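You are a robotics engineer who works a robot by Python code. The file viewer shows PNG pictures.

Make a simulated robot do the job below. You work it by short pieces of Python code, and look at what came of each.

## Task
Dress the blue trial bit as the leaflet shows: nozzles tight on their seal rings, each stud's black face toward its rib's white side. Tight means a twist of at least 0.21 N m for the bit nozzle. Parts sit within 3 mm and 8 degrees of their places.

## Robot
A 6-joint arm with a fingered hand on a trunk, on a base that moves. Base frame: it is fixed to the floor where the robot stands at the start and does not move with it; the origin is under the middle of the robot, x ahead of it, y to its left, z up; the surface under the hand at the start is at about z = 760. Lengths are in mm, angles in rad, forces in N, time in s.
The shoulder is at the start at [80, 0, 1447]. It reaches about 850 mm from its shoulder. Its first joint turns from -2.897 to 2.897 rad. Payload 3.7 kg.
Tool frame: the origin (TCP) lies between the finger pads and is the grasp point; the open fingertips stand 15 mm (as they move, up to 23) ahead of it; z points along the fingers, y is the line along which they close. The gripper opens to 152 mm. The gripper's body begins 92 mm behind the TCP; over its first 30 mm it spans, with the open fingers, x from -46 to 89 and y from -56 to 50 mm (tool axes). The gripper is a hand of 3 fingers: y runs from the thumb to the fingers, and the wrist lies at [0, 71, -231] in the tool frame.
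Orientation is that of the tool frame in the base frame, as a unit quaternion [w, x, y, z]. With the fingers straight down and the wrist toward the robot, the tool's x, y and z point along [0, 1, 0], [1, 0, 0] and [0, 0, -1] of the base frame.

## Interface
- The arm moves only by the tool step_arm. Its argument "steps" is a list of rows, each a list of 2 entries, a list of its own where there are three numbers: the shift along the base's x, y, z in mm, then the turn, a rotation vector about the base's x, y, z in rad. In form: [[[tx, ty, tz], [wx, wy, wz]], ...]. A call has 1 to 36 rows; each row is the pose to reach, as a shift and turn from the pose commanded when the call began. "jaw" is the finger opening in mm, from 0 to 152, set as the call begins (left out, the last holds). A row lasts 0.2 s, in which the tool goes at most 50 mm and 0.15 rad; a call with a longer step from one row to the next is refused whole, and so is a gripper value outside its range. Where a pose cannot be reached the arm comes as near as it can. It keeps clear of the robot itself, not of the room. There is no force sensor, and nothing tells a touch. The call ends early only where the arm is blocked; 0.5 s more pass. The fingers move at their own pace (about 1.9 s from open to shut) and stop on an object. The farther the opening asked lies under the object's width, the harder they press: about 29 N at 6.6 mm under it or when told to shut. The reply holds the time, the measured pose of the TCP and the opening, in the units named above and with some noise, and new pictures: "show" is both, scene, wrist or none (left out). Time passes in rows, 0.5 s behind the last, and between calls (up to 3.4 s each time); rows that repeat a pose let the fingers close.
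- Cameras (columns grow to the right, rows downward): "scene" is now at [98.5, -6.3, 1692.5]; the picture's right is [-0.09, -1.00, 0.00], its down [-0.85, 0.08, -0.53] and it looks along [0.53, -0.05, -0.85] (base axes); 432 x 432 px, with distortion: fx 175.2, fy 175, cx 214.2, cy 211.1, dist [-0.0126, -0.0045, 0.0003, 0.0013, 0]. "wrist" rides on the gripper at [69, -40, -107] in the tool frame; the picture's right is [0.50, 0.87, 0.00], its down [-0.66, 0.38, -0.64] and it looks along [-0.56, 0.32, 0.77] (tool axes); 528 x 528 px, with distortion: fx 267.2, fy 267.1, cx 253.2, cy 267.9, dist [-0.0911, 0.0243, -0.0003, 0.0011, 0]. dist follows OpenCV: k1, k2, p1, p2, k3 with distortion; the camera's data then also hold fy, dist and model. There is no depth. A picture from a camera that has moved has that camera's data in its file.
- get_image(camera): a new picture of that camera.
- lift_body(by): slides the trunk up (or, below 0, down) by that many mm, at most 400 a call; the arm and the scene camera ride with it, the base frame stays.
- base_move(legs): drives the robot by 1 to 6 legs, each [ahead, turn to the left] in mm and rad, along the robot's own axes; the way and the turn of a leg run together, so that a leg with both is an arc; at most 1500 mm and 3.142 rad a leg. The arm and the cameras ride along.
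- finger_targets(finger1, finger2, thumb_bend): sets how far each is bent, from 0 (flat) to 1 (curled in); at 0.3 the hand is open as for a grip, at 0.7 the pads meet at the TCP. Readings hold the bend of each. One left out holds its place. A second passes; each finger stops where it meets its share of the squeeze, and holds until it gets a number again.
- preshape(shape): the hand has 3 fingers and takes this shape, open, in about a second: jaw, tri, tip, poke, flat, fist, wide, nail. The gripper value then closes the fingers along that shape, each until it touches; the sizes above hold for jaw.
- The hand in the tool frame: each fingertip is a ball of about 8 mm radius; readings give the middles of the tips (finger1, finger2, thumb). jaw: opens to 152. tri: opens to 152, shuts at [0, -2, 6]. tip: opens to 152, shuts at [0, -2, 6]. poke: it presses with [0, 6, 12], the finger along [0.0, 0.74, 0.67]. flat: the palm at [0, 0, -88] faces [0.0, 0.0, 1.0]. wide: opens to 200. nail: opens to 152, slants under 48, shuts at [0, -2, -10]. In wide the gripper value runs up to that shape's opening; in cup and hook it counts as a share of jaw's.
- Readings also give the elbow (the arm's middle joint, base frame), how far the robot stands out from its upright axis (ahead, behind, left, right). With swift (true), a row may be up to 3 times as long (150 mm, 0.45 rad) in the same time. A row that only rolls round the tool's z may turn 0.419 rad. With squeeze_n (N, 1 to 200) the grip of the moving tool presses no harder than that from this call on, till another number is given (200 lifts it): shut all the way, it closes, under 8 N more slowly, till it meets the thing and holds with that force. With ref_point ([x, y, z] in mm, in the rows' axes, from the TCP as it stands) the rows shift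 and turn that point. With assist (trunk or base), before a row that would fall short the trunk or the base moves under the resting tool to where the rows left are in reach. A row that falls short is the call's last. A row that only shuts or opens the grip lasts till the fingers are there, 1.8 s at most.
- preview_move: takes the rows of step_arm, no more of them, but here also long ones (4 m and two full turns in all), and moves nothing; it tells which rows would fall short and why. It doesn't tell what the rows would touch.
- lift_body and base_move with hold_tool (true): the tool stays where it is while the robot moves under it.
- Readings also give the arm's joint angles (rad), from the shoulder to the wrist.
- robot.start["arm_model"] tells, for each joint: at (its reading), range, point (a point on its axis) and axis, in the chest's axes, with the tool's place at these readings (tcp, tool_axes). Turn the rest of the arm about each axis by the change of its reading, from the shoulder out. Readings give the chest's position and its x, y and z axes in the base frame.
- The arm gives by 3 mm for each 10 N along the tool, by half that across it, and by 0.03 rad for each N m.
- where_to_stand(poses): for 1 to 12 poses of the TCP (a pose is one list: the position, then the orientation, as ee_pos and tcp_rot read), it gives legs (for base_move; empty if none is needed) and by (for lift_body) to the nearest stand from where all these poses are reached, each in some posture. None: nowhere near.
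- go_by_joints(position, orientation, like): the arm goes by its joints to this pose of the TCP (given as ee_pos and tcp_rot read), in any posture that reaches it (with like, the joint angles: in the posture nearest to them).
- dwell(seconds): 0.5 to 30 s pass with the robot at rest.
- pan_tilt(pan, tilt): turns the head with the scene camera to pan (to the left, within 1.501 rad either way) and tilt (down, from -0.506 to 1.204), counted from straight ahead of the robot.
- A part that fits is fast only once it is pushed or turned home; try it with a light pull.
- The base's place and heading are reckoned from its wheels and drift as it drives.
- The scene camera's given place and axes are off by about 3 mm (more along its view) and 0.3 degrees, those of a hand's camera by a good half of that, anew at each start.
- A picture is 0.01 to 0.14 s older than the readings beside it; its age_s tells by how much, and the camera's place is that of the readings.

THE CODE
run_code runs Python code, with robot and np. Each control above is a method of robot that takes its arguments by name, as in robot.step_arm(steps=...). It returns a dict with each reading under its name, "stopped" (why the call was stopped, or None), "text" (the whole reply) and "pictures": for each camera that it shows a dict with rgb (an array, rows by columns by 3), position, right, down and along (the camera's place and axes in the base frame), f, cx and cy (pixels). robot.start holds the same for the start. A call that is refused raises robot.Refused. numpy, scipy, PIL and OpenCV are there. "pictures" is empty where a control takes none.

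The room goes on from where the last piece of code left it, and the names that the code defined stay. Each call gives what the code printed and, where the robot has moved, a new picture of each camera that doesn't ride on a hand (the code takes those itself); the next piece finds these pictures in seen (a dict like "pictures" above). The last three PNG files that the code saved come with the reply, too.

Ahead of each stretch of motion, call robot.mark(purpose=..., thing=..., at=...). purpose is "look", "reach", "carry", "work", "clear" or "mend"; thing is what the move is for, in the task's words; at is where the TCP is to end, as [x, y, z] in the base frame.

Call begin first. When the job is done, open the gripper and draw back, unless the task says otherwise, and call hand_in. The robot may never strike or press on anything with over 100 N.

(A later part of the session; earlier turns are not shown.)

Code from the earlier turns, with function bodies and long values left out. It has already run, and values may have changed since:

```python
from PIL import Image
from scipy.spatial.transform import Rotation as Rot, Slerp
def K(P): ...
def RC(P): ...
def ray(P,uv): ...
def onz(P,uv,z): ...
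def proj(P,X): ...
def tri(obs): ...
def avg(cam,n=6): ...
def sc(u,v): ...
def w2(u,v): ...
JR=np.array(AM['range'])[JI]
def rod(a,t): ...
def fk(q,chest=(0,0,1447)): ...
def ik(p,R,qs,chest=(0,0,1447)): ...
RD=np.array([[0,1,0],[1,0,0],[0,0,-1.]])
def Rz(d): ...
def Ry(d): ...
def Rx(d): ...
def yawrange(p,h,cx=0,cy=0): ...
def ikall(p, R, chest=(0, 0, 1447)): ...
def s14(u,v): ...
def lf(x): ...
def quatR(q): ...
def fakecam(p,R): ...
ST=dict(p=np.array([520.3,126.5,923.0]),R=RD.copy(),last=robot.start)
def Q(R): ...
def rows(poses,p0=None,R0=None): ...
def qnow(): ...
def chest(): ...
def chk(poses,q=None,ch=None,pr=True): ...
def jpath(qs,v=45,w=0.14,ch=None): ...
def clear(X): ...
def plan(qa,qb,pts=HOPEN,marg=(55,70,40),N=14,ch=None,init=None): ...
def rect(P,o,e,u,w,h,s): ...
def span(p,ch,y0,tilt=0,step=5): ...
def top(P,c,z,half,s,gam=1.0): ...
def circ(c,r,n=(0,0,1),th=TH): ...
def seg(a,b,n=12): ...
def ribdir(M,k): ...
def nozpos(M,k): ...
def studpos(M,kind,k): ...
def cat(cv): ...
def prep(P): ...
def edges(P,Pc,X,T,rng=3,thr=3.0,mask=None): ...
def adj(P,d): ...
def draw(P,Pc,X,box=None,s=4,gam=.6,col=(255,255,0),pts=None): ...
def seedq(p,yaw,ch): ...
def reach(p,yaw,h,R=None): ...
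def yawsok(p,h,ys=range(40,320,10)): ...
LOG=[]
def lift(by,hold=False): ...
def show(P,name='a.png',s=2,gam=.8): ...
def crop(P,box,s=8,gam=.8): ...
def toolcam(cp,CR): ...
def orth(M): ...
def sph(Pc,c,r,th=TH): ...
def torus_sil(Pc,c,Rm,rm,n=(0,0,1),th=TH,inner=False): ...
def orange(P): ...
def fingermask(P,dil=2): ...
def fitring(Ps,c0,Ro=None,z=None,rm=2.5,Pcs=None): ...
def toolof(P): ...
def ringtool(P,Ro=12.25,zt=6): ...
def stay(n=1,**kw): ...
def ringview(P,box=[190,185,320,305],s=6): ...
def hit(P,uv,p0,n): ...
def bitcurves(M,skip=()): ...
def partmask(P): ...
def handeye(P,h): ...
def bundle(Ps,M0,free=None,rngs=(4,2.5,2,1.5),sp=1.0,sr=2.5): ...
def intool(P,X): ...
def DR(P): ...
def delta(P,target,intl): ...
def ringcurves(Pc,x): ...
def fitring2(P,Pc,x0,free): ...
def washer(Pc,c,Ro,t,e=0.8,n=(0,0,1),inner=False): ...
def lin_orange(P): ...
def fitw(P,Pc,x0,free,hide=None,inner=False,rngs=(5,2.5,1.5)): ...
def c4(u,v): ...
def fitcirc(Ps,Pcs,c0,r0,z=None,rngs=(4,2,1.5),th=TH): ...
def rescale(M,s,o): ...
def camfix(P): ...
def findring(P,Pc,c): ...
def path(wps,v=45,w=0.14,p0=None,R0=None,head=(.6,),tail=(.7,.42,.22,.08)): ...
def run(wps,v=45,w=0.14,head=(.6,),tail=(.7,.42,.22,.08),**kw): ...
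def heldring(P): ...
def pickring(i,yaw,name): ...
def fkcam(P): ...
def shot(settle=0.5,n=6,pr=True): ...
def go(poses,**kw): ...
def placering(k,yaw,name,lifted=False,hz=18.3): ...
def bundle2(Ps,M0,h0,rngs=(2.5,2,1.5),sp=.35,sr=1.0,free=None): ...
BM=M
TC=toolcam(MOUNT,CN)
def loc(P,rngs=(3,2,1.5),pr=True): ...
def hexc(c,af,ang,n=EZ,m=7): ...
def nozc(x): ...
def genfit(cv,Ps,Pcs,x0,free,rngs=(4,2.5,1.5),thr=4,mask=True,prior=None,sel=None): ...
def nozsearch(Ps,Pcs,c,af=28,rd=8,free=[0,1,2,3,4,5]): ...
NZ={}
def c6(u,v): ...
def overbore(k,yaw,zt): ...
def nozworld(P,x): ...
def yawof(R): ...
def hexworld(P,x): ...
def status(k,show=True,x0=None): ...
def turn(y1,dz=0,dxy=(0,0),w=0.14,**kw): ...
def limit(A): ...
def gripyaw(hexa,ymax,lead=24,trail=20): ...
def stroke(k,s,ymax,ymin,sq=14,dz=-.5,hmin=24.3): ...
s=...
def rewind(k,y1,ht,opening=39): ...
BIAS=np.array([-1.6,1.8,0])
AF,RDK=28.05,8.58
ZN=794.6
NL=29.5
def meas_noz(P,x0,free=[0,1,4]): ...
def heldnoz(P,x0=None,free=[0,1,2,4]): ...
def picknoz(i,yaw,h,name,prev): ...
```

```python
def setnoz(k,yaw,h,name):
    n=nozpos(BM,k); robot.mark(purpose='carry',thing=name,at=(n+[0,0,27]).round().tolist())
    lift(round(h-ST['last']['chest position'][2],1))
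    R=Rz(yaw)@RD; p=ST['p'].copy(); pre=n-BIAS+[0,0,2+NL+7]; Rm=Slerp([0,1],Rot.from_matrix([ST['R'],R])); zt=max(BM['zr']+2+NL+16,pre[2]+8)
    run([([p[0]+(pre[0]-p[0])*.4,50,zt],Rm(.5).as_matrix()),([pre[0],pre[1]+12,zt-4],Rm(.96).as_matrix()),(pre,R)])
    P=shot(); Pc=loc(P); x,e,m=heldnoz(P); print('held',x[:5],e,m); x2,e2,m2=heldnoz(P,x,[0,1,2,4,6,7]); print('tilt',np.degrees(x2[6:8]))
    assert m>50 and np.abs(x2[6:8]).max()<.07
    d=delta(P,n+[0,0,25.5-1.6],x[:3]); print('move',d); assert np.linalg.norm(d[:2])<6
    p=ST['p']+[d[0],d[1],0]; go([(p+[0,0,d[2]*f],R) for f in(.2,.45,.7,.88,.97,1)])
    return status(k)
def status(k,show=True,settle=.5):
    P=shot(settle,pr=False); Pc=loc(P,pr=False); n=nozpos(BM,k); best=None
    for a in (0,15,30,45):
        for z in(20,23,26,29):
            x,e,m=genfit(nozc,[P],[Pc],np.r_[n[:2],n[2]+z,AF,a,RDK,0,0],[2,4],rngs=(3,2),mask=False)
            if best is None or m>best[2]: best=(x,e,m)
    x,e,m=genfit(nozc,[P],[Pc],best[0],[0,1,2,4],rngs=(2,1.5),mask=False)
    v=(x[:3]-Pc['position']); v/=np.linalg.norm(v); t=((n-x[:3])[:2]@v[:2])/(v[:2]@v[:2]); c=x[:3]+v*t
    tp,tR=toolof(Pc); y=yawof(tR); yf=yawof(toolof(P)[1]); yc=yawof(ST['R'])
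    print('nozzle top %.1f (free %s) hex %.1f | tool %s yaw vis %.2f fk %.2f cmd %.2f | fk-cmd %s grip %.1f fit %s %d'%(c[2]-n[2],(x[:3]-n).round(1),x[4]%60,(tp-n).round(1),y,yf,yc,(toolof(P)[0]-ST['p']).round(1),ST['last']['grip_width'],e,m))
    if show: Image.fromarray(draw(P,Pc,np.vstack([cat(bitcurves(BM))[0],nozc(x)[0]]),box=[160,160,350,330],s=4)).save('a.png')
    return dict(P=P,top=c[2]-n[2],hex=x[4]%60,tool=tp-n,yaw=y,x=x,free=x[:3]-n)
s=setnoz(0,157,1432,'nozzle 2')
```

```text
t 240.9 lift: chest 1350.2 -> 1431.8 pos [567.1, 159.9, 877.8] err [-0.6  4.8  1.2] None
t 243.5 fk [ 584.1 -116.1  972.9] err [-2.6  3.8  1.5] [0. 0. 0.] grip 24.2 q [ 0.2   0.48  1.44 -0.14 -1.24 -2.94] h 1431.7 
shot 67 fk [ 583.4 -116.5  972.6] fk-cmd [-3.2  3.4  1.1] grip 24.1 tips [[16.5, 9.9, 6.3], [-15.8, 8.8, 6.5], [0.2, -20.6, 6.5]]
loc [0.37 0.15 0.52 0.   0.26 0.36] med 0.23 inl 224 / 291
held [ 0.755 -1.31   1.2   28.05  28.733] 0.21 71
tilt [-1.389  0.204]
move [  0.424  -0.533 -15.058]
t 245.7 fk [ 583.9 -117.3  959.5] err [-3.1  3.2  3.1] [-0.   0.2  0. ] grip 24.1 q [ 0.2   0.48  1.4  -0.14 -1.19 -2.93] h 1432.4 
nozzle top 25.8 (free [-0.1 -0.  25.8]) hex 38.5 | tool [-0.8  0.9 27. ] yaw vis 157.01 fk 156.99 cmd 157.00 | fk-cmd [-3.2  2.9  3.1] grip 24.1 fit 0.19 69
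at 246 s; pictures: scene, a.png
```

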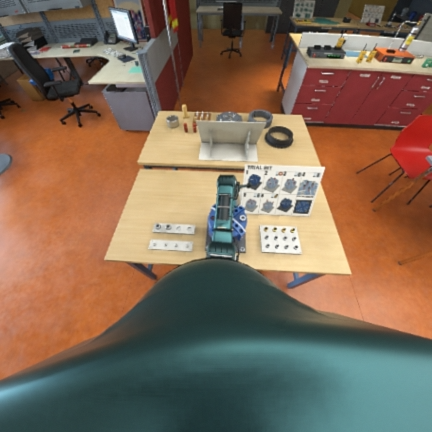

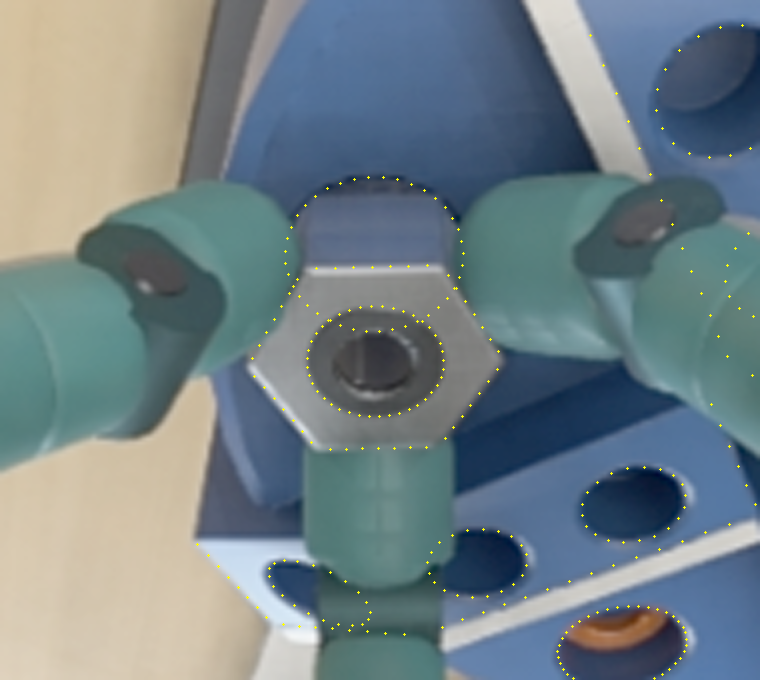

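```python
def turnrows(y1,dz=0,w=0.145):
    y0=yawof(ST['R']); p=ST['p'].copy(); n=max(1,int(np.ceil(abs(y1-y0)/50)))
    return path([(p+[0,0,dz*(i+1)/n],Rz(y0+(y1-y0)*(i+1)/n)@RD) for i in range(n)],w=w,head=(.5,),tail=(.6,.25))
def goq(A,**kw):
    e,m,q=chk(A,pr=False); assert e<1.5,(e,m)
    r=robot.step_arm(steps=rows(A),**kw); ST['last']=r; ST['p']=np.array(A[-1][0],float); ST['R']=A[-1][1].copy(); assert not r['stopped'],r['text']; return r
def rewind(k,y1,ht,opening=39):
    y0=yawof(ST['R']); p=ST['p'].copy(); n=nozpos(BM,k)
    pe=n-BIAS+[0,0,ht]; up=n[2]-BIAS[2]+max(ht+6.5,32.5); mid=lambda f:np.r_[p[:2]+(pe-p)[:2]*f,up]
    A=[(np.r_[p[:2],p[2]+2.5],ST['R'])]
    A+=path([(mid(.1),Rz(y0+(y1-y0)*.04)@RD),(mid(.5),Rz((y0+y1)/2)@RD),(mid(.9),Rz(y0+(y1-y0)*.92)@RD),(pe,Rz(y1)@RD)],w=0.145,v=6,p0=A[-1][0],R0=A[-1][1],head=(),tail=(.6,.25))
    goq(A,jaw=opening)
def judge(s,s2,y,ymin):
    o=(s['hex']-y+30)%60-30; o2=(s2['hex']-s2['yaw']+30)%60-30
    s2['slip']=o2-o; s2['lag']=s2['yaw']-ymin; s2['res']=(o2-o>2.5 and o2-o>-o*.5+2) or o2-o<-8 or s2['lag']>0.55
    s2['tot']=s.get('tot',0)+y-ymin-(o2-o)
    print('>> t',ST['last']['clock'],'gripped at',round(y,1),'off',round(o,1),'stroke',round(y-ymin,1),'slip',round(o2-o,1),'lag',round(s2['lag'],2),'total',round(s2['tot'])); return s2
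def stroke(k,s,ymax,ymin,sq=14,dz=-.7,hmin=24.2):
    y=gripyaw(s['hex'],ymax); rewind(k,y,max(s['top']+1.5,hmin))
    goq([(ST['p'],ST['R'])]+turnrows(ymin,dz),jaw=0,squeeze_n=sq)
    return judge(s,status(k,settle=0),y,ymin)
BIAS=np.array([-2.4,3.0,1.0])
robot.mark(purpose='work',thing='nozzle 2',at=ST['p'].round().tolist())
goq(turnrows(50,-.5)); s=judge(s,status(0,settle=0),157,50)
for i in range(3):
    s=stroke(0,s,157.5,50)
    if s['res'] or s['top']<20.9: break
```

```text
nozzle top 25.2 (free [-0.4 -0.  25.7]) hex 50.9 | tool [ 0.4  0.6 26.5] yaw vis 49.85 fk 49.89 cmd 50.00 | fk-cmd [-1.7  3.   3.2] grip 25.1 fit 0.14 71
>> t 249.7 gripped at 157 off 1.5 stroke 107 slip -0.4 lag -0.15 total 107
Traceback (most recent call last):
  File "code63", line 27, in <module>
    s=stroke(0,s,157.5,50)
  File "code63", line 20, in stroke
    y=gripyaw(s['hex'],ymax); rewind(k,y,max(s['top']+1.5,hmin))
                              ~~~~~~^^^^^^^^^^^^^^^^^^^^^^^^^^^^
  File "code63", line 13, in rewind
    goq(A,jaw=opening)
    ~~~^^^^^^^^^^^^^^^
  File "code63", line 6, in goq
    e,m,q=chk(A,pr=False); assert e<1.5,(e,m)
                                  ^^^^^
AssertionError: (np.float64(65.51793599190489), np.float64(6.938893903907228e-18))
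at 250 s; pictures: scene, a.png
```

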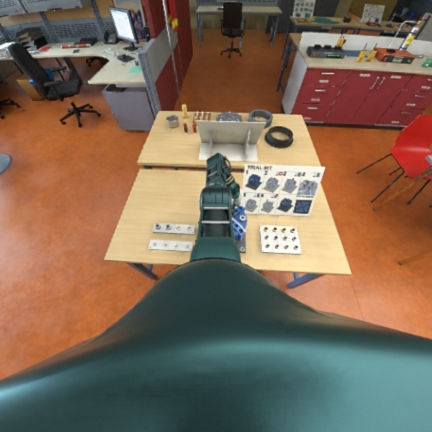

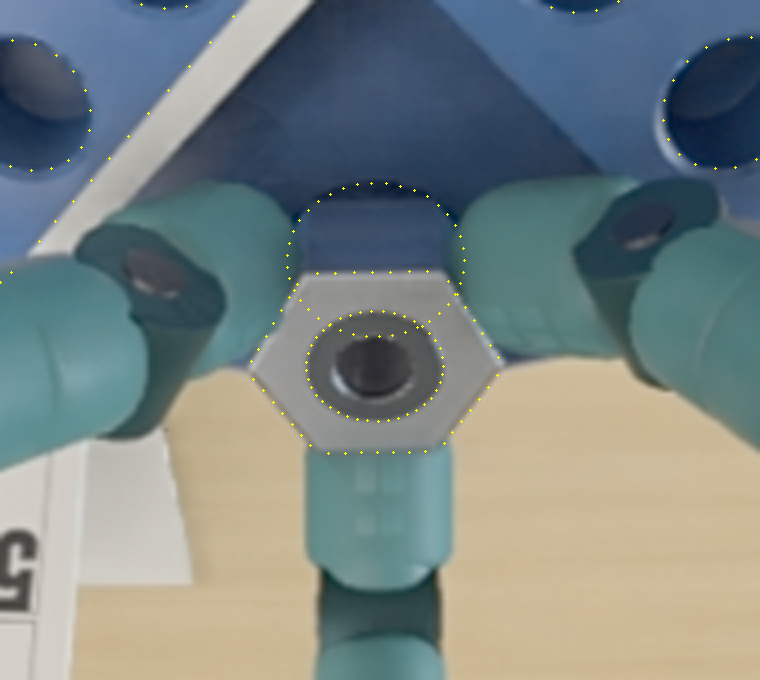

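```python
print(qnow(),chest())
y0=yawof(ST['R']); p=ST['p'].copy(); n=nozpos(BM,0); ht=26.7; y1=157.5
pe=n-BIAS+[0,0,ht]; up=n[2]-BIAS[2]+max(ht+6.5,32.5); mid=lambda f:np.r_[p[:2]+(pe-p)[:2]*f,up]
A=[(np.r_[p[:2],p[2]+2.5],ST['R'])]
A+=path([(mid(.1),Rz(y0+(y1-y0)*.04)@RD),(mid(.5),Rz((y0+y1)/2)@RD),(mid(.9),Rz(y0+(y1-y0)*.92)@RD),(pe,Rz(y1)@RD)],w=0.145,v=6,p0=A[-1][0],R0=A[-1][1],head=(),tail=(.6,.25))
chk(A); print(robot.preview_move(steps=rows(A))['text'])
```

```text
[ 0.11   0.977  0.419 -0.585 -1.791 -0.993] [  -0.6    0.2 1431.2]
[ 587. -120.  958.] [ 0.12  1.06  0.24 -0.57 -1.7  -0.95] 0.3
[ 587. -120.  964.] [ 0.12  1.15  0.03 -0.59 -1.59 -0.93] 1.3
[ 587. -121.  965.] [ 0.11  1.15  0.03 -0.64 -1.54 -1.04] 6.8
[ 587. -121.  965.] [ 0.1   1.15  0.03 -0.68 -1.48 -1.14] 12.6
[ 587. -121.  965.] [ 0.1   1.14  0.03 -0.71 -1.41 -1.25] 18.7
[ 587. -121.  965.] [ 0.09  1.14  0.03 -0.73 -1.34 -1.36] 25.0
[ 587. -121.  965.] [ 0.09  1.14  0.03 -0.74 -1.27 -1.48] 31.3
[ 587. -121.  965.] [ 0.1   1.14  0.03 -0.74 -1.2  -1.6 ] 37.6
[ 587. -121.  965.] [ 0.1   1.13  0.03 -0.73 -1.12 -1.73] 43.7
[ 587. -121.  965.] [ 0.11  1.13  0.03 -0.7  -1.04 -1.87] 49.5
[ 587. -121.  965.] [ 0.13  1.13  0.03 -0.64 -0.96 -2.04] 54.8
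[ 587. -121.  965.] [ 0.14  1.14  0.03 -0.56 -0.89 -2.22] 59.4
[ 587. -121.  965.] [ 0.16  1.14  0.03 -0.45 -0.82 -2.43] 63.2
[ 587. -121.  964.] [ 0.19  1.14  0.03 -0.31 -0.76 -2.67] 65.5
[ 587. -121.  960.] [ 0.2   1.13  0.03 -0.24 -0.73 -2.78] 65.4
[ 587. -121.  959.] [ 0.2   1.13  0.03 -0.21 -0.72 -2.83] 65.2
every row is in reach
fingertips at the last pose, as now bent (base frame): [[570.0, -128.0, 954.0], [583.0, -98.0, 954.0], [604.0, -124.0, 954.0]]
at 250 s; pictures: scene
```

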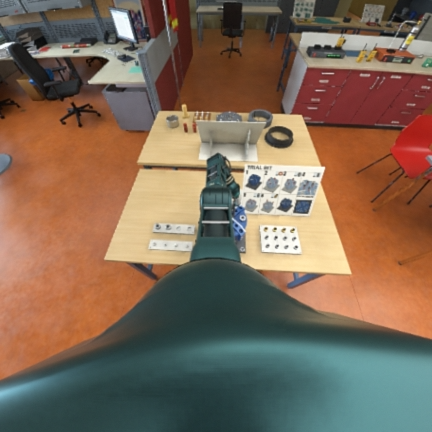

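```python
def chk(poses,q=None,ch=None,pr=True):
    q=qnow() if q is None else q; ch=np.array([0,-1,chest()[2]]) if ch is None else ch; worst=0; mg=9
    for p,R in poses:
        qs=q.copy()
        if qs[2]<.6: qs[1]-=(.6-qs[2])*.45; qs[2]=.6
        q2,e=ik(p,R,qs,ch); worst=max(worst,e); m=np.minimum(q2-JR[:,0],JR[:,1]-q2); mg=min(mg,m.min())
        if pr: print(p.round(),q2.round(2),round(e,1))
        q=q2
    return worst,mg,q
def goq(A,**kw):
    e,m,q=chk(A,pr=False)
    if e>1.0:
        pv=robot.preview_move(steps=rows(A))['text']; assert pv.startswith('every'),pv
    r=robot.step_arm(steps=rows(A),**kw); ST['last']=r; ST['p']=np.array(A[-1][0],float); ST['R']=A[-1][1].copy(); assert not r['stopped'],r['text']; return r
for i in range(6):
    s=stroke(0,s,157.5,53)
    if s['res'] or s['top']<20.9: break
```

```text
nozzle top 24.8 (free [-0.  -0.1 24.9]) hex 3.8 | tool [ 0.5 -0.3 27.4] yaw vis 52.96 fk 52.96 cmd 53.00 | fk-cmd [-1.6  2.8  2.1] grip 25.8 fit 0.11 63
>> t 257.4 gripped at 157.5 off 13.4 stroke 104.5 slip -2.6 lag -0.04 total 214
nozzle top 24.5 (free [ 0.1 -0.2 24.4]) hex 41.2 | tool [ 0.4 -0.5 26.5] yaw vis 52.82 fk 52.89 cmd 53.00 | fk-cmd [-2.7  3.3  0.9] grip 25.0 fit 0.16 63
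>> t 264.3 gripped at 143.5 off -19.7 stroke 90.5 slip 8.1 lag -0.18 total 297
nozzle top 24.0 (free [-0.3 -0.1 24.4]) hex 56.7 | tool [ 0.5 -0.  25.6] yaw vis 53.05 fk 53.12 cmd 53.00 | fk-cmd [-2.3  3.5  0.5] grip 25.0 fit 0.13 69
>> t 272.3 gripped at 157.5 off 3.7 stroke 104.5 slip -0.1 lag 0.05 total 402
nozzle top 23.6 (free [-0.1 -0.1 23.7]) hex 8.2 | tool [-0.1 -0.3 25.4] yaw vis 53.35 fk 53.13 cmd 53.00 | fk-cmd [-3.   3.3  0.7] grip 26.0 fit 0.15 66
>> t 280.1 gripped at 157.5 off 19.2 stroke 104.5 slip -4.4 lag 0.35 total 510
nozzle top 23.3 (free [-0.1 -0.2 23.4]) hex 40.2 | tool [ 0.5  0.4 25.3] yaw vis 52.91 fk 52.74 cmd 53.00 | fk-cmd [-1.8  3.2  1.1] grip 27.0 fit 0.11 66
>> t 287.2 gripped at 147.5 off -19.3 stroke 94.5 slip 6.6 lag -0.09 total 598
nozzle top 22.8 (free [-0.  -0.1 22.8]) hex 55.5 | tool [ 0.1  0.2 24.6] yaw vis 53.14 fk 53.20 cmd 53.00 | fk-cmd [-2.   3.9  0.4] grip 24.7 fit 0.12 66
>> t 295.3 gripped at 157.5 off 2.7 stroke 104.5 slip -0.3 lag 0.14 total 703
at 295 s; pictures: scene, a.png
```

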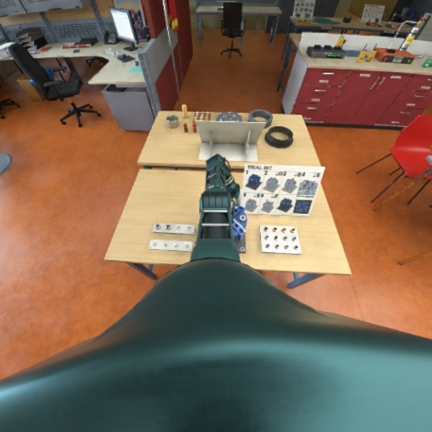

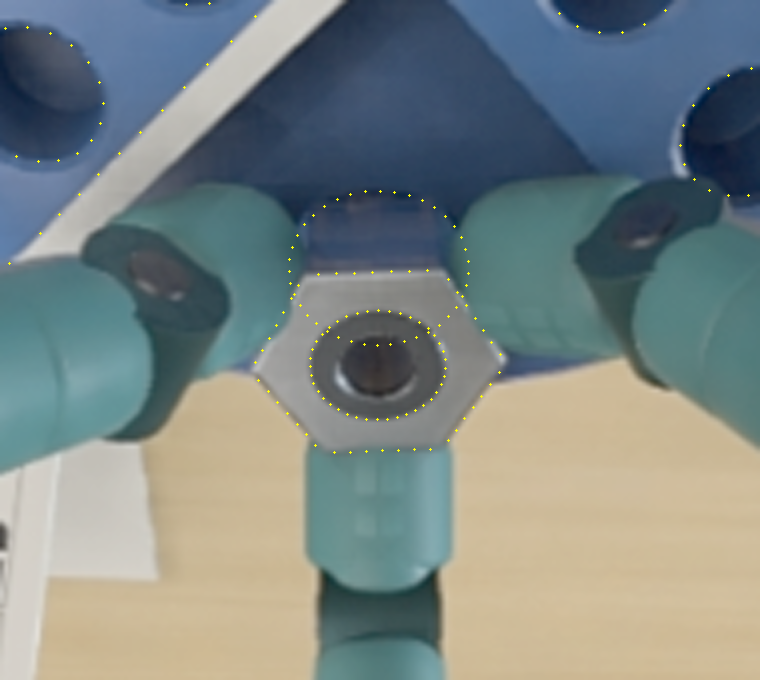

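```python
for i in range(7):
    s=stroke(0,s,157.5,53)
    if s['res'] or s['top']<20.65: break
```

```text
nozzle top 22.3 (free [-0.1 -0.1 22.4]) hex 6.8 | tool [ 0.1 -0.4 24.3] yaw vis 52.71 fk 52.58 cmd 53.00 | fk-cmd [-3.   3.   0.8] grip 28.0 fit 0.14 65
>> t 303.4 gripped at 157.5 off 18.0 stroke 104.5 slip -3.9 lag -0.29 total 811
nozzle top 22.0 (free [-0.1 -0.1 22.1]) hex 40.2 | tool [ 0.8 -0.3 23.3] yaw vis 53.01 fk 52.94 cmd 53.00 | fk-cmd [-2.   3.2  1. ] grip 25.7 fit 0.16 62
>> t 310.4 gripped at 146.5 off -19.7 stroke 93.5 slip 6.9 lag 0.01 total 898
nozzle top 21.6 (free [-0.1 -0.2 21.7]) hex 0.1 | tool [ 1.1  0.2 24.5] yaw vis 52.99 fk 53.13 cmd 53.00 | fk-cmd [-1.   3.5  2.7] grip 25.1 fit 0.09 66
>> t 318.1 gripped at 157.5 off 2.7 stroke 104.5 slip 4.4 lag -0.01 total 998
at 318 s; pictures: scene, a.png
```

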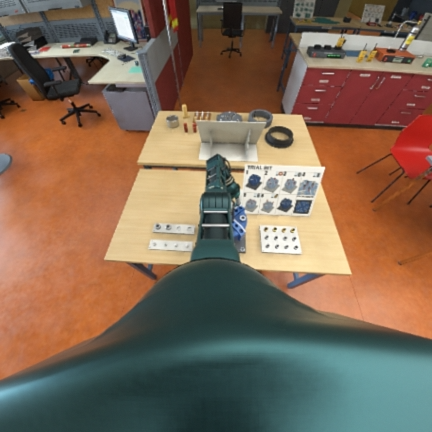

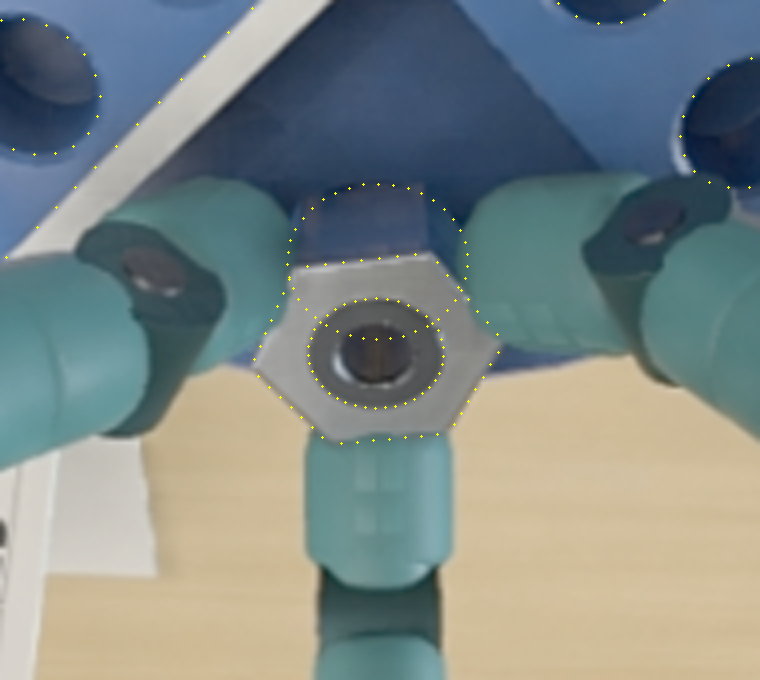

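```python
for i in range(4):
    s=stroke(0,s,157.5,53,dz=0,hmin=25.0)
    if s['res'] or s['top']<20.65: break
```

```text
nozzle top 21.0 (free [-0.  -0.2 21. ]) hex 11.3 | tool [ 0.4 -0.7 25.3] yaw vis 52.86 fk 52.98 cmd 53.00 | fk-cmd [-1.8  3.3  1.7] grip 26.4 fit 0.11 66
>> t 325.7 gripped at 157.5 off 22.6 stroke 104.5 slip -4.2 lag -0.14 total 1107
nozzle top 20.8 (free [-0.1 -0.2 20.9]) hex 38.5 | tool [ 0.4 -0.4 24.6] yaw vis 53.39 fk 52.92 cmd 53.00 | fk-cmd [-2.4  3.   1.1] grip 27.6 fit 0.1 60
>> t 333.2 gripped at 150.5 off -19.2 stroke 97.5 slip 4.4 lag 0.39 total 1200
nozzle top 20.3 (free [-0.  -0.2 20.3]) hex 56.7 | tool [-0.  -1.4 26. ] yaw vis 52.78 fk 52.80 cmd 53.00 | fk-cmd [-2.1  2.4  1.7] grip 23.9 fit 0.08 59
>> t 341.3 gripped at 157.5 off 1.0 stroke 104.5 slip 2.8 lag -0.22 total 1302
at 341 s; pictures: scene, a.png
```

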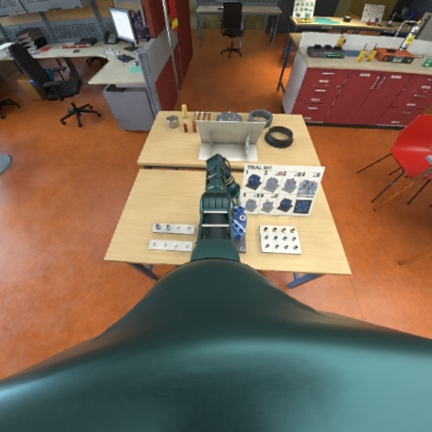

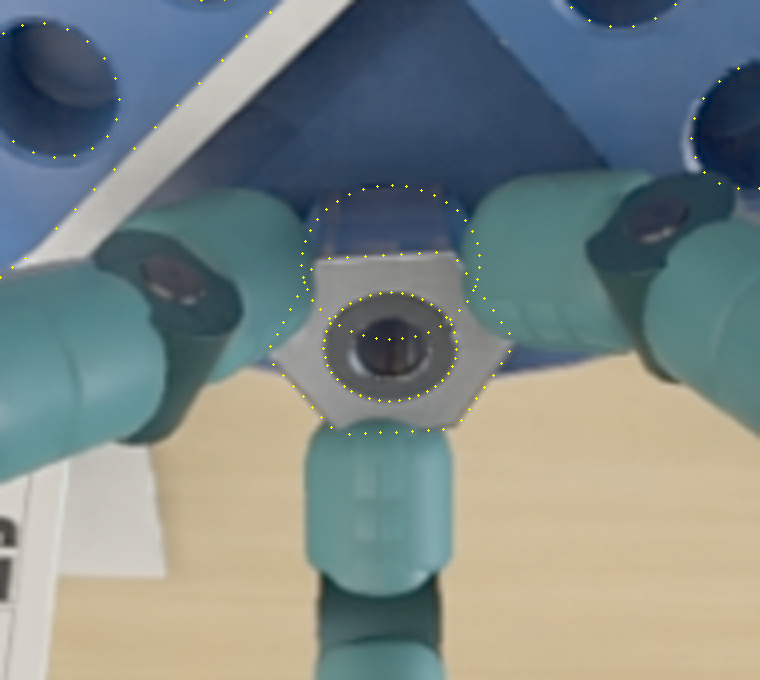

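```python
def finish(k,s,ymax,ymin,first=45,ht=24.2,sq=22,step=18):
    y=gripyaw(s['hex'],ymax,lead=16,trail=12); rewind(k,y,ht); y1=y-first
    goq([(ST['p'],ST['R'])]+turnrows(y1,0),jaw=0,squeeze_n=sq)
    while True:
        s=judge(s,status(k,settle=0),y,y1)
        if s['lag']>0.75 or y1<=ymin: return s
        y=y1; y1=max(ymin,y1-(step if s['lag']<.4 else 10)); s['hex0']=s['hex']; goq(turnrows(y1,0,w=.1))
s=finish(0,s,157.5,53,first=40)
```

```text
nozzle top 20.0 (free [ 0.2 -0.  19.7]) hex 20.6 | tool [ 0.3  0.5 24.4] yaw vis 88.51 fk 88.43 cmd 88.50 | fk-cmd [-2.3  3.   1. ] grip 25.6 fit 0.18 68
>> t 346.7 gripped at 128.5 off -11.8 stroke 40.0 slip 3.9 lag 0.01 total 1338
nozzle top 19.9 (free [ 0.1 -0.2 19.8]) hex 2.5 | tool [ 0.5  0.3 24.3] yaw vis 70.84 fk 70.57 cmd 70.50 | fk-cmd [-1.9  3.2  0.9] grip 25.6 fit 0.11 64
>> t 348.1 gripped at 88.5 off -7.9 stroke 18.0 slip -0.4 lag 0.34 total 1356
nozzle top 20.0 (free [ 0.1 -0.2 19.8]) hex 45.2 | tool [ 0.4  0.1 24.5] yaw vis 53.21 fk 53.21 cmd 53.00 | fk-cmd [-2.1  2.7  1.9] grip 24.7 fit 0.12 64
>> t 349.5 gripped at 70.5 off -8.0 stroke 17.5 slip -0.1 lag 0.21 total 1374
at 349 s; pictures: scene, a.png
```

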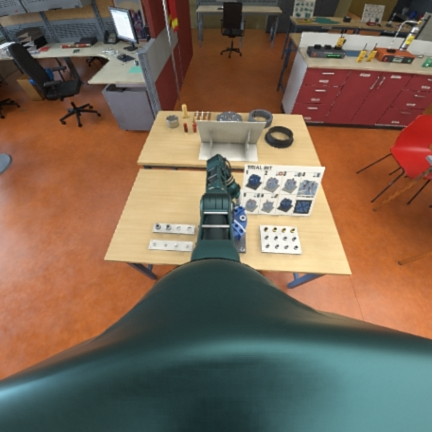

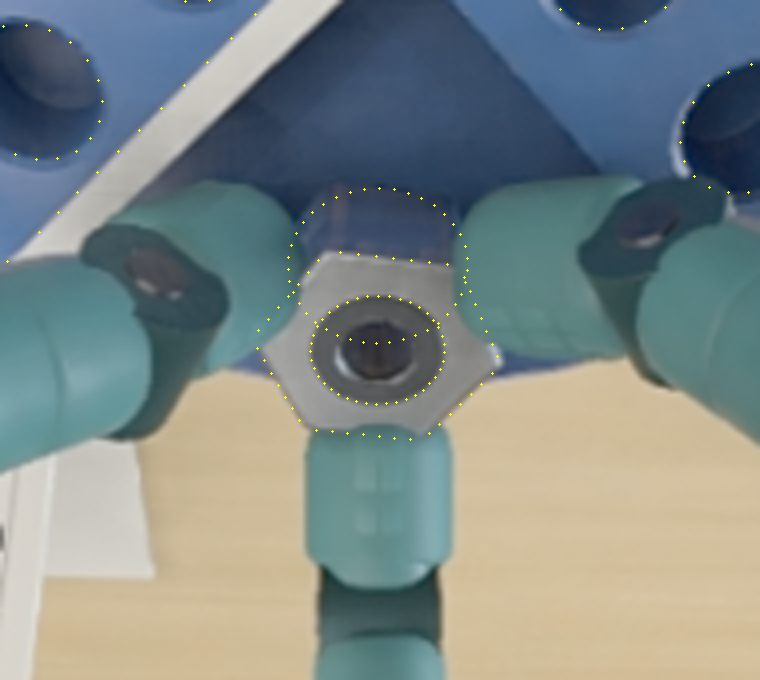

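```python
s=finish(0,s,157.5,53,first=25)
```

```text
nozzle top 19.9 (free [-0.2 -0.3 20.5]) hex 21.3 | tool [ 0.2  0.8 24. ] yaw vis 132.49 fk 132.53 cmd 132.50 | fk-cmd [-2.6  4.1  0.6] grip 25.3 fit 0.14 64
>> t 355.5 gripped at 157.5 off 7.7 stroke 25.0 slip 1.2 lag -0.01 total 1398
nozzle top 19.9 (free [-0.3 -0.2 20.3]) hex 4.9 | tool [ 0.4  0.6 24.1] yaw vis 115.00 fk 115.08 cmd 114.50 | fk-cmd [-2.3  3.4  1.1] grip 25.6 fit 0.19 65
>> t 357.3 gripped at 132.5 off 8.8 stroke 18.0 slip 1.1 lag 0.5 total 1414
nozzle top 19.7 (free [-0.1 -0.2 19.9]) hex 54.9 | tool [ 0.5  0.4 24. ] yaw vis 105.42 fk 105.08 cmd 104.50 | fk-cmd [-2.7  3.3  0.6] grip 25.5 fit 0.2 65
>> t 358.3 gripped at 114.5 off 10.4 stroke 10.0 slip -0.9 lag 0.92 total 1425
at 358 s; pictures: scene, a.png
```

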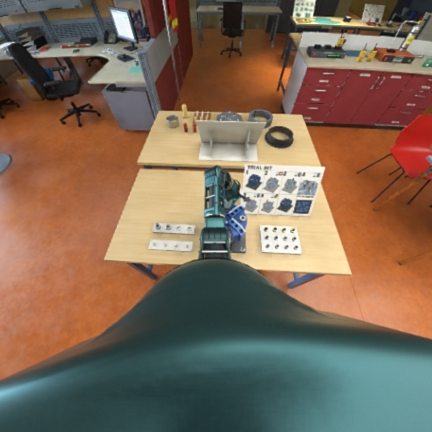

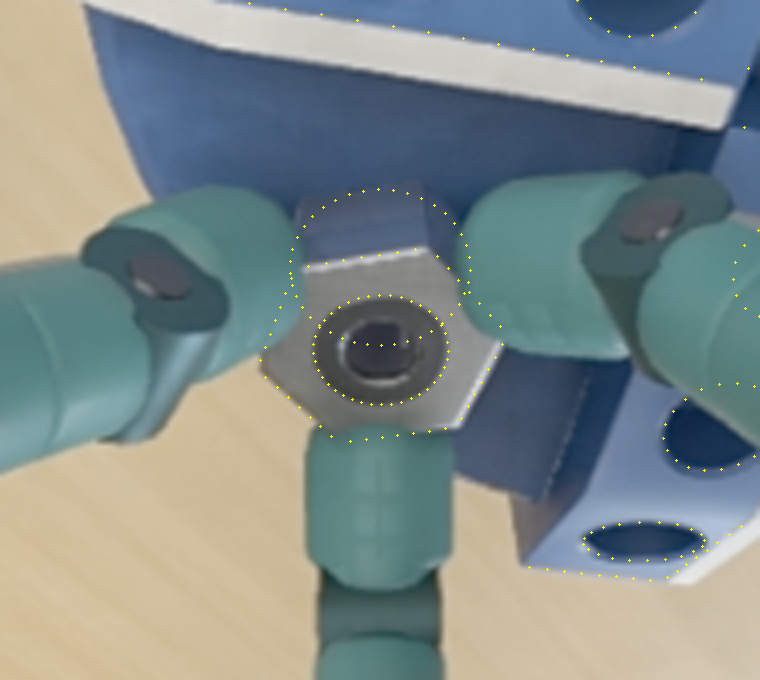

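```python
goq(turnrows(96.5,0,w=.08)); s=judge(s,status(0,settle=0),104.5,96.5)
```

```text
nozzle top 19.7 (free [-0.1 -0.2 20. ]) hex 48.1 | tool [ 0.6  0.2 24. ] yaw vis 97.18 fk 97.25 cmd 96.50 | fk-cmd [-2.3  3.4  0.7] grip 25.8 fit 0.19 64
>> t 359.5 gripped at 104.5 off 10.4 stroke 8.0 slip 0.5 lag 0.68 total 1433
at 359 s; pictures: scene, a.png
```

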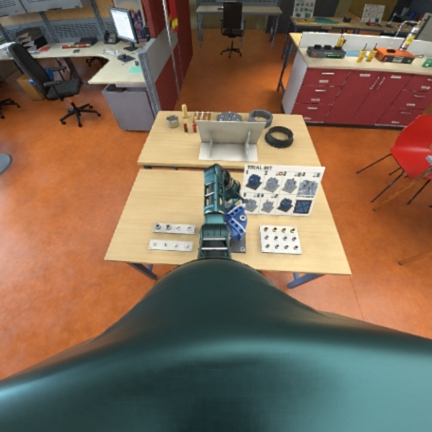

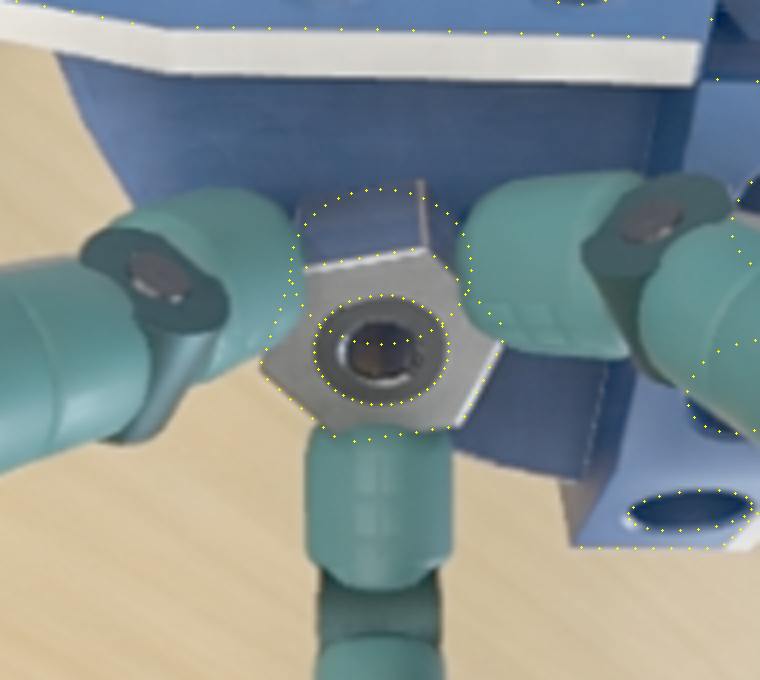

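```python
BIAS=np.array([-2.2,3.3,1.2]); picknoz(1,157.5,1330,'nozzle 3','nozzle 2')
```

```text
t 363.1 fk [575.7 217.5 926.8] err [-2.7  3.6  2.9] [ 0.  0. -0.] grip 41.6 q [-0.52  0.64  0.98 -0.57 -1.21 -2.14] h 1431.5 
t 364.9 lift: chest 1431.5 -> 1331.1 pos [575.6, 218.7, 826.5] err [-2.8  4.8  4.1] None
shot 89 fk [576.2 217.7 826.8] fk-cmd [-2.2  3.8  4.4] grip 41.6 tips [[24.7, 13.2, 6.2], [-23.9, 14.3, 6.8], [0.0, -28.2, 6.4]]
[575.586 217.719 794.6    28.05   42.078] 0.22 62 move [ -0.598   0.011 -29.229]
t 367.1 fk [575.1 217.2 796.1] err [-2.7  3.3  2.9] [ 0.   0.1 -0. ] grip 41.6 q [-0.52  0.66  0.83 -0.61 -1.1  -2.06] h 1331.1 
shot 90 fk [575.1 217.2 796.1] fk-cmd [-2.7  3.3  2.9] grip 41.6 tips [[24.7, 13.2, 6.2], [-23.9, 14.3, 6.8], [0.0, -28.2, 6.4]]
[575.64  217.555 794.6    28.05   39.076] 0.19 64 left [0.547 0.312 1.546]
t 368.5 fk [574.7 216.8 795.5] err [-3.1  2.9  2.3] [-0.   0.1 -0. ] grip 25.6 q [-0.52  0.66  0.83 -0.61 -1.1  -2.06] h 1331.0 
shot 91 fk [574.7 216.8 795.5] fk-cmd [-3.1  2.9  2.3] grip 25.6 tips [[16.6, 9.8, 4.9], [-16.7, 10.3, 6.4], [0.0, -19.2, 5.1]]
at 369 s; pictures: scene, a.png
```

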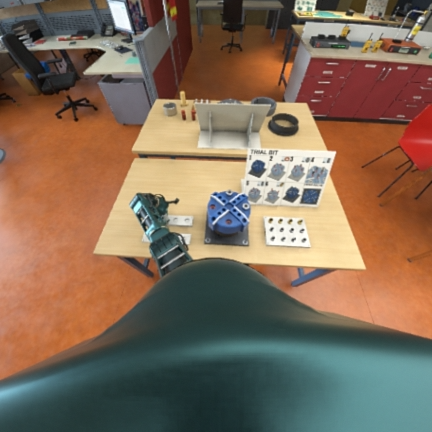

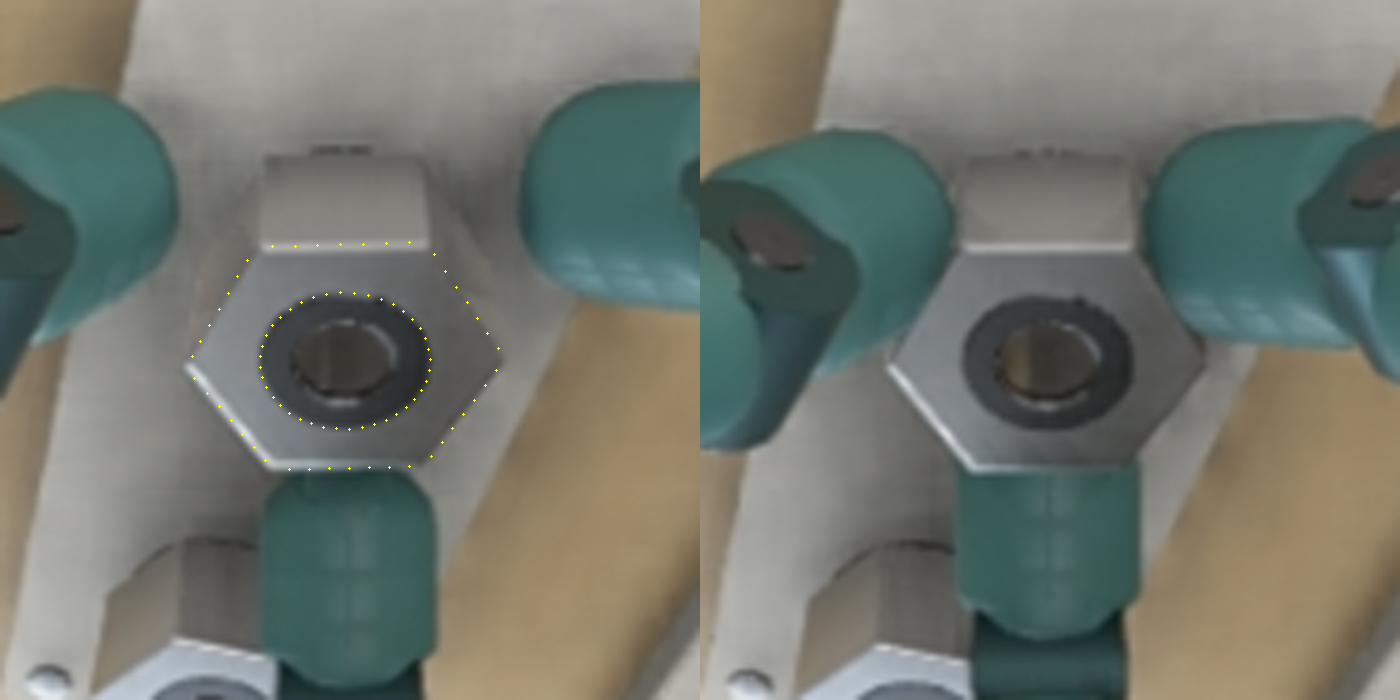

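```python
BIAS=np.array([-2.6,3.3,1.8]); s=setnoz(2,155,1479,'nozzle 3'); print(toolof(LOG[-2])[0]-LOG[-2]['cmd'])
```

```text
t 370.9 lift: chest 1331.0 -> 1477.8 pos [575.2, 218.9, 943.0] err [-2.6  5.   1.8] None
t 373.8 fk [441.7 -94.1 973.4] err [-3.9  4.3  3.8] [-0.1 -0.2  0.1] grip 26.2 q [ 0.21  0.04  1.92 -0.15 -1.27 -2.92] h 1477.8 
shot 92 fk [441.8 -94.2 972.9] fk-cmd [-3.7  4.2  3.3] grip 26.2 tips [[16.6, 9.8, 4.9], [-15.9, 8.5, 5.3], [0.0, -19.2, 5.1]]
loc [ 0.19  0.3   0.54 -1.03  0.44 -0.93] med 0.19 inl 264 / 316
held [ 0.272 -0.614  0.218 28.05  27.274] 0.19 64
tilt [-0.643 -2.032]
move [  0.445  -0.606 -16.315]
t 376.0 fk [442.5 -95.5 956.9] err [-3.5  3.5  3.5] [-0.1 -0.2  0.1] grip 26.4 q [ 0.21  0.03  1.87 -0.15 -1.21 -2.92] h 1476.8 
nozzle top 25.9 (free [ 0.1 -0.  25.9]) hex 36.0 | tool [-0.5  0.2 25.7] yaw vis 155.04 fk 155.15 cmd 155.00 | fk-cmd [-3.5  3.5  3.5] grip 26.4 fit 0.26 71
[-3.704  4.222  3.27 ]
at 376 s; pictures: scene, a.png
```

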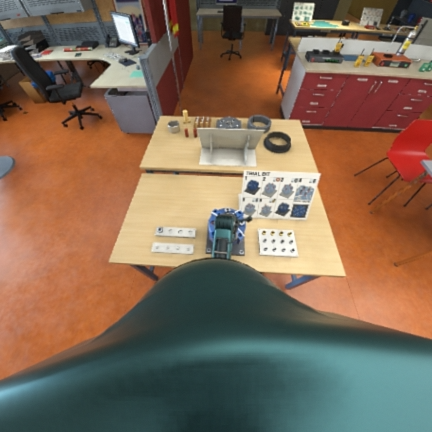

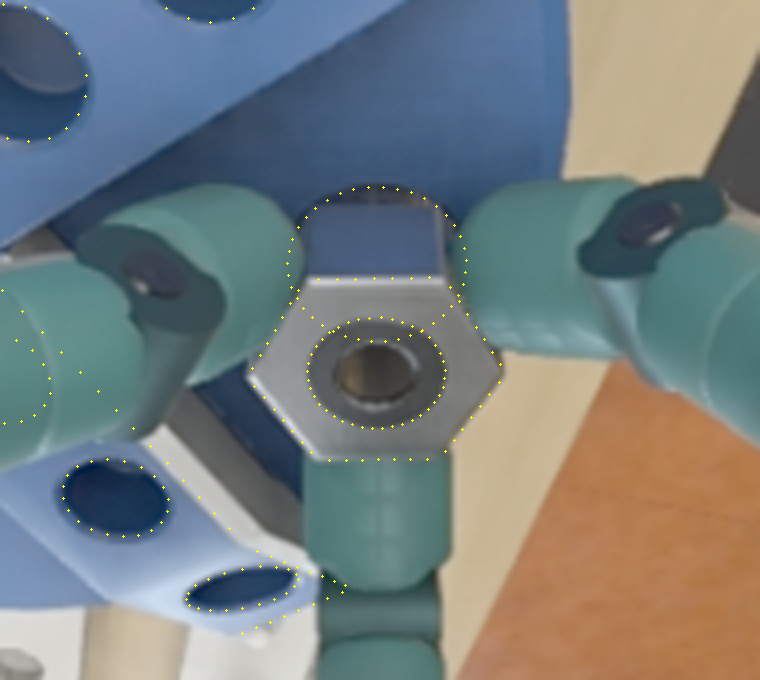

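```python
BIAS=np.array([-3.4,3.7,3.6])
robot.mark(purpose='work',thing='nozzle 3',at=ST['p'].round().tolist())
goq(turnrows(70,-.3)); s=judge(s,status(2,settle=0),155,70)
for i in range(7):
    s=stroke(2,s,156,70,dz=-.4,hmin=24.6)
    if s['res'] or s['top']<20.65: break
```

```text
nozzle top 25.4 (free [ 0.2 -0.3 25.2]) hex 10.7 | tool [ 0.4 -0.  24.8] yaw vis 70.31 fk 70.19 cmd 70.00 | fk-cmd [-2.4  3.6  3.2] grip 26.8 fit 0.18 68
>> t 379.5 gripped at 155 off 1.0 stroke 85 slip -0.6 lag 0.31 total 86
nozzle top 24.9 (free [ 0.4 -0.2 24.5]) hex 58.1 | tool [ 0.8 -0.6 25.2] yaw vis 70.21 fk 70.06 cmd 70.00 | fk-cmd [-3.3  2.3  1.6] grip 27.0 fit 0.25 65
>> t 386.5 gripped at 150.0 off -19.3 stroke 80.0 slip 7.2 lag 0.21 total 158
nozzle top 24.7 (free [ 0.5 -0.1 24. ]) hex 27.2 | tool [ 0.9 -0.3 24.4] yaw vis 70.17 fk 70.00 cmd 70.00 | fk-cmd [-3.5  3.8  1.2] grip 27.6 fit 0.18 71
>> t 393.8 gripped at 156.0 off 22.1 stroke 86.0 slip -5.0 lag 0.17 total 249
nozzle top 24.4 (free [ 0.2 -0.2 24.1]) hex 5.1 | tool [ 1.  -0.4 24.6] yaw vis 69.95 fk 69.91 cmd 70.00 | fk-cmd [-2.4  3.1  1.9] grip 24.2 fit 0.22 67
>> t 400.8 gripped at 156.0 off -8.8 stroke 86.0 slip 3.9 lag -0.05 total 332
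nozzle top 24.1 (free [ 0.8 -0.2 23. ]) hex 57.8 | tool [ 1.2 -0.5 25.3] yaw vis 70.16 fk 69.90 cmd 70.00 | fk-cmd [-1.4  2.8  3.9] grip 27.1 fit 0.21 65
>> t 407.1 gripped at 145.0 off -19.9 stroke 75.0 slip 7.5 lag 0.16 total 399
nozzle top 23.6 (free [ 0.6 -0.1 22.9]) hex 26.8 | tool [ 0.9 -0.9 24.2] yaw vis 70.34 fk 69.91 cmd 70.00 | fk-cmd [-3.3  3.3  3.3] grip 26.8 fit 0.22 70
>> t 414.1 gripped at 156.0 off 21.8 stroke 86.0 slip -5.3 lag 0.34 total 490
nozzle top 23.5 (free [ 1.  -0.2 22.2]) hex 4.3 | tool [ 0.6 -1.1 24.9] yaw vis 70.32 fk 70.20 cmd 70.00 | fk-cmd [-2.9  2.2  4.1] grip 25.2 fit 0.2 61
>> t 421.9 gripped at 156.0 off -9.2 stroke 86.0 slip 3.2 lag 0.32 total 573
nozzle top 23.0 (free [ 0.6 -0.3 22.3]) hex 54.8 | tool [ 1.1 -0.7 22.8] yaw vis 70.97 fk 70.20 cmd 70.00 | fk-cmd [-3.1  3.6  2.1] grip 27.2 fit 0.26 66
>> t 428.3 gripped at 144.0 off -19.7 stroke 74.0 slip 3.6 lag 0.97 total 644
at 428 s; pictures: scene, a.png
```

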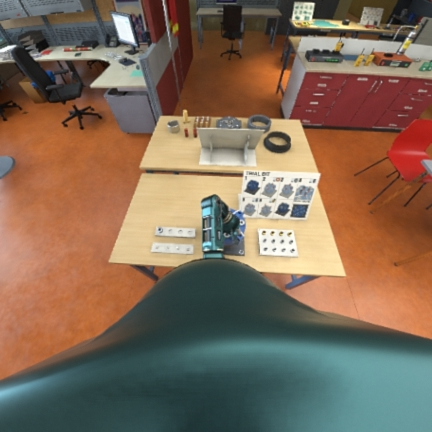

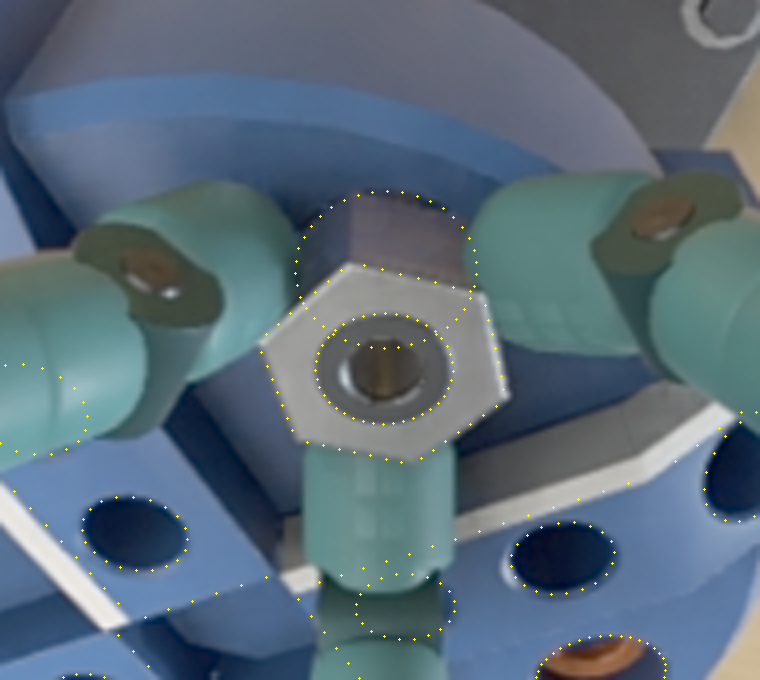

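```python
BIAS=np.array([-2.5,3.2,2.5])
def judge(s,s2,y,ymin):
    o=(s['hex']-y+30)%60-30; o2=(s2['hex']-s2['yaw']+30)%60-30; yf=yawof(toolof(s2['P'])[1])
    s2['slip']=o2-o; s2['lag']=.7*yf+.3*s2['yaw']-ymin; s2['res']=(o2-o>5 and o2-o>-o*.5+4) or o2-o<-9 or s2['lag']>0.55
    s2['tot']=s.get('tot',0)+y-ymin-(o2-o)
    print('>> t',ST['last']['clock'],'gripped at',round(y,1),'off',round(o,1),'stroke',round(y-ymin,1),'slip',round(o2-o,1),'lag',round(s2['lag'],2),'total',round(s2['tot'])); return s2
for i in range(9):
    s=stroke(2,s,156,70,dz=-.2,hmin=24.6)
    if s['res'] or s['tot']>1290: break
```

```text
nozzle top 22.6 (free [ 0.7 -0.3 21.7]) hex 25.7 | tool [ 0.6 -0.2 23.8] yaw vis 70.60 fk 70.06 cmd 70.00 | fk-cmd [-2.4  3.2  2.2] grip 27.3 fit 0.21 73
>> t 435.4 gripped at 156.0 off 18.8 stroke 86.0 slip -3.7 lag 0.22 total 733
nozzle top 22.4 (free [ 0.9 -0.2 21.2]) hex 3.1 | tool [ 1.   0.4 24.5] yaw vis 69.87 fk 69.87 cmd 70.00 | fk-cmd [-2.7  3.4  2.3] grip 23.0 fit 0.21 66
>> t 442.3 gripped at 156.0 off -10.3 stroke 86.0 slip 3.5 lag -0.13 total 816
nozzle top 22.1 (free [ 0.8 -0.3 21.2]) hex 58.0 | tool [ 0.5  0.3 24. ] yaw vis 70.51 fk 70.07 cmd 70.00 | fk-cmd [-2.7  3.4  2.2] grip 27.5 fit 0.16 65
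>> t 448.8 gripped at 143.0 off -19.9 stroke 73.0 slip 7.4 lag 0.2 total 881
nozzle top 21.6 (free [ 0.4 -0.  21. ]) hex 26.2 | tool [ 0.5  0.3 23.6] yaw vis 69.78 fk 69.75 cmd 70.00 | fk-cmd [-2.5  3.7  1.7] grip 25.0 fit 0.19 67
>> t 455.5 gripped at 156.0 off 22.0 stroke 86.0 slip -5.6 lag -0.24 total 973
nozzle top 21.5 (free [ 0.6 -0.2 20.7]) hex 7.0 | tool [ 1.  -0.3 24.4] yaw vis 69.92 fk 69.73 cmd 70.00 | fk-cmd [-2.5  3.4  3.4] grip 24.9 fit 0.17 61
>> t 462.5 gripped at 156.0 off -9.8 stroke 86.0 slip 7.0 lag -0.21 total 1052
nozzle top 20.9 (free [ 0.5 -0.2 20.3]) hex 55.1 | tool [ 0.6  1.1 24.2] yaw vis 70.42 fk 70.41 cmd 70.00 | fk-cmd [-2.8  4.2  1.8] grip 27.5 fit 0.16 64
>> t 468.8 gripped at 147.0 off -20.0 stroke 77.0 slip 4.6 lag 0.41 total 1124
nozzle top 20.7 (free [ 0.3 -0.2 20.4]) hex 25.9 | tool [ 0.7 -0.3 24.2] yaw vis 70.47 fk 69.94 cmd 70.00 | fk-cmd [-1.8  3.9  2.6] grip 24.9 fit 0.17 67
>> t 475.5 gripped at 156.0 off 19.1 stroke 86.0 slip -3.7 lag 0.1 total 1214
nozzle top 20.4 (free [ 0.6 -0.2 19.6]) hex 6.0 | tool [ 0.8  0.2 24.2] yaw vis 70.30 fk 70.29 cmd 70.00 | fk-cmd [-2.5  3.5  2.4] grip 24.1 fit 0.2 67
>> t 482.2 gripped at 156.0 off -10.1 stroke 86.0 slip 5.8 lag 0.29 total 1294
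at 482 s; pictures: scene, a.png
```

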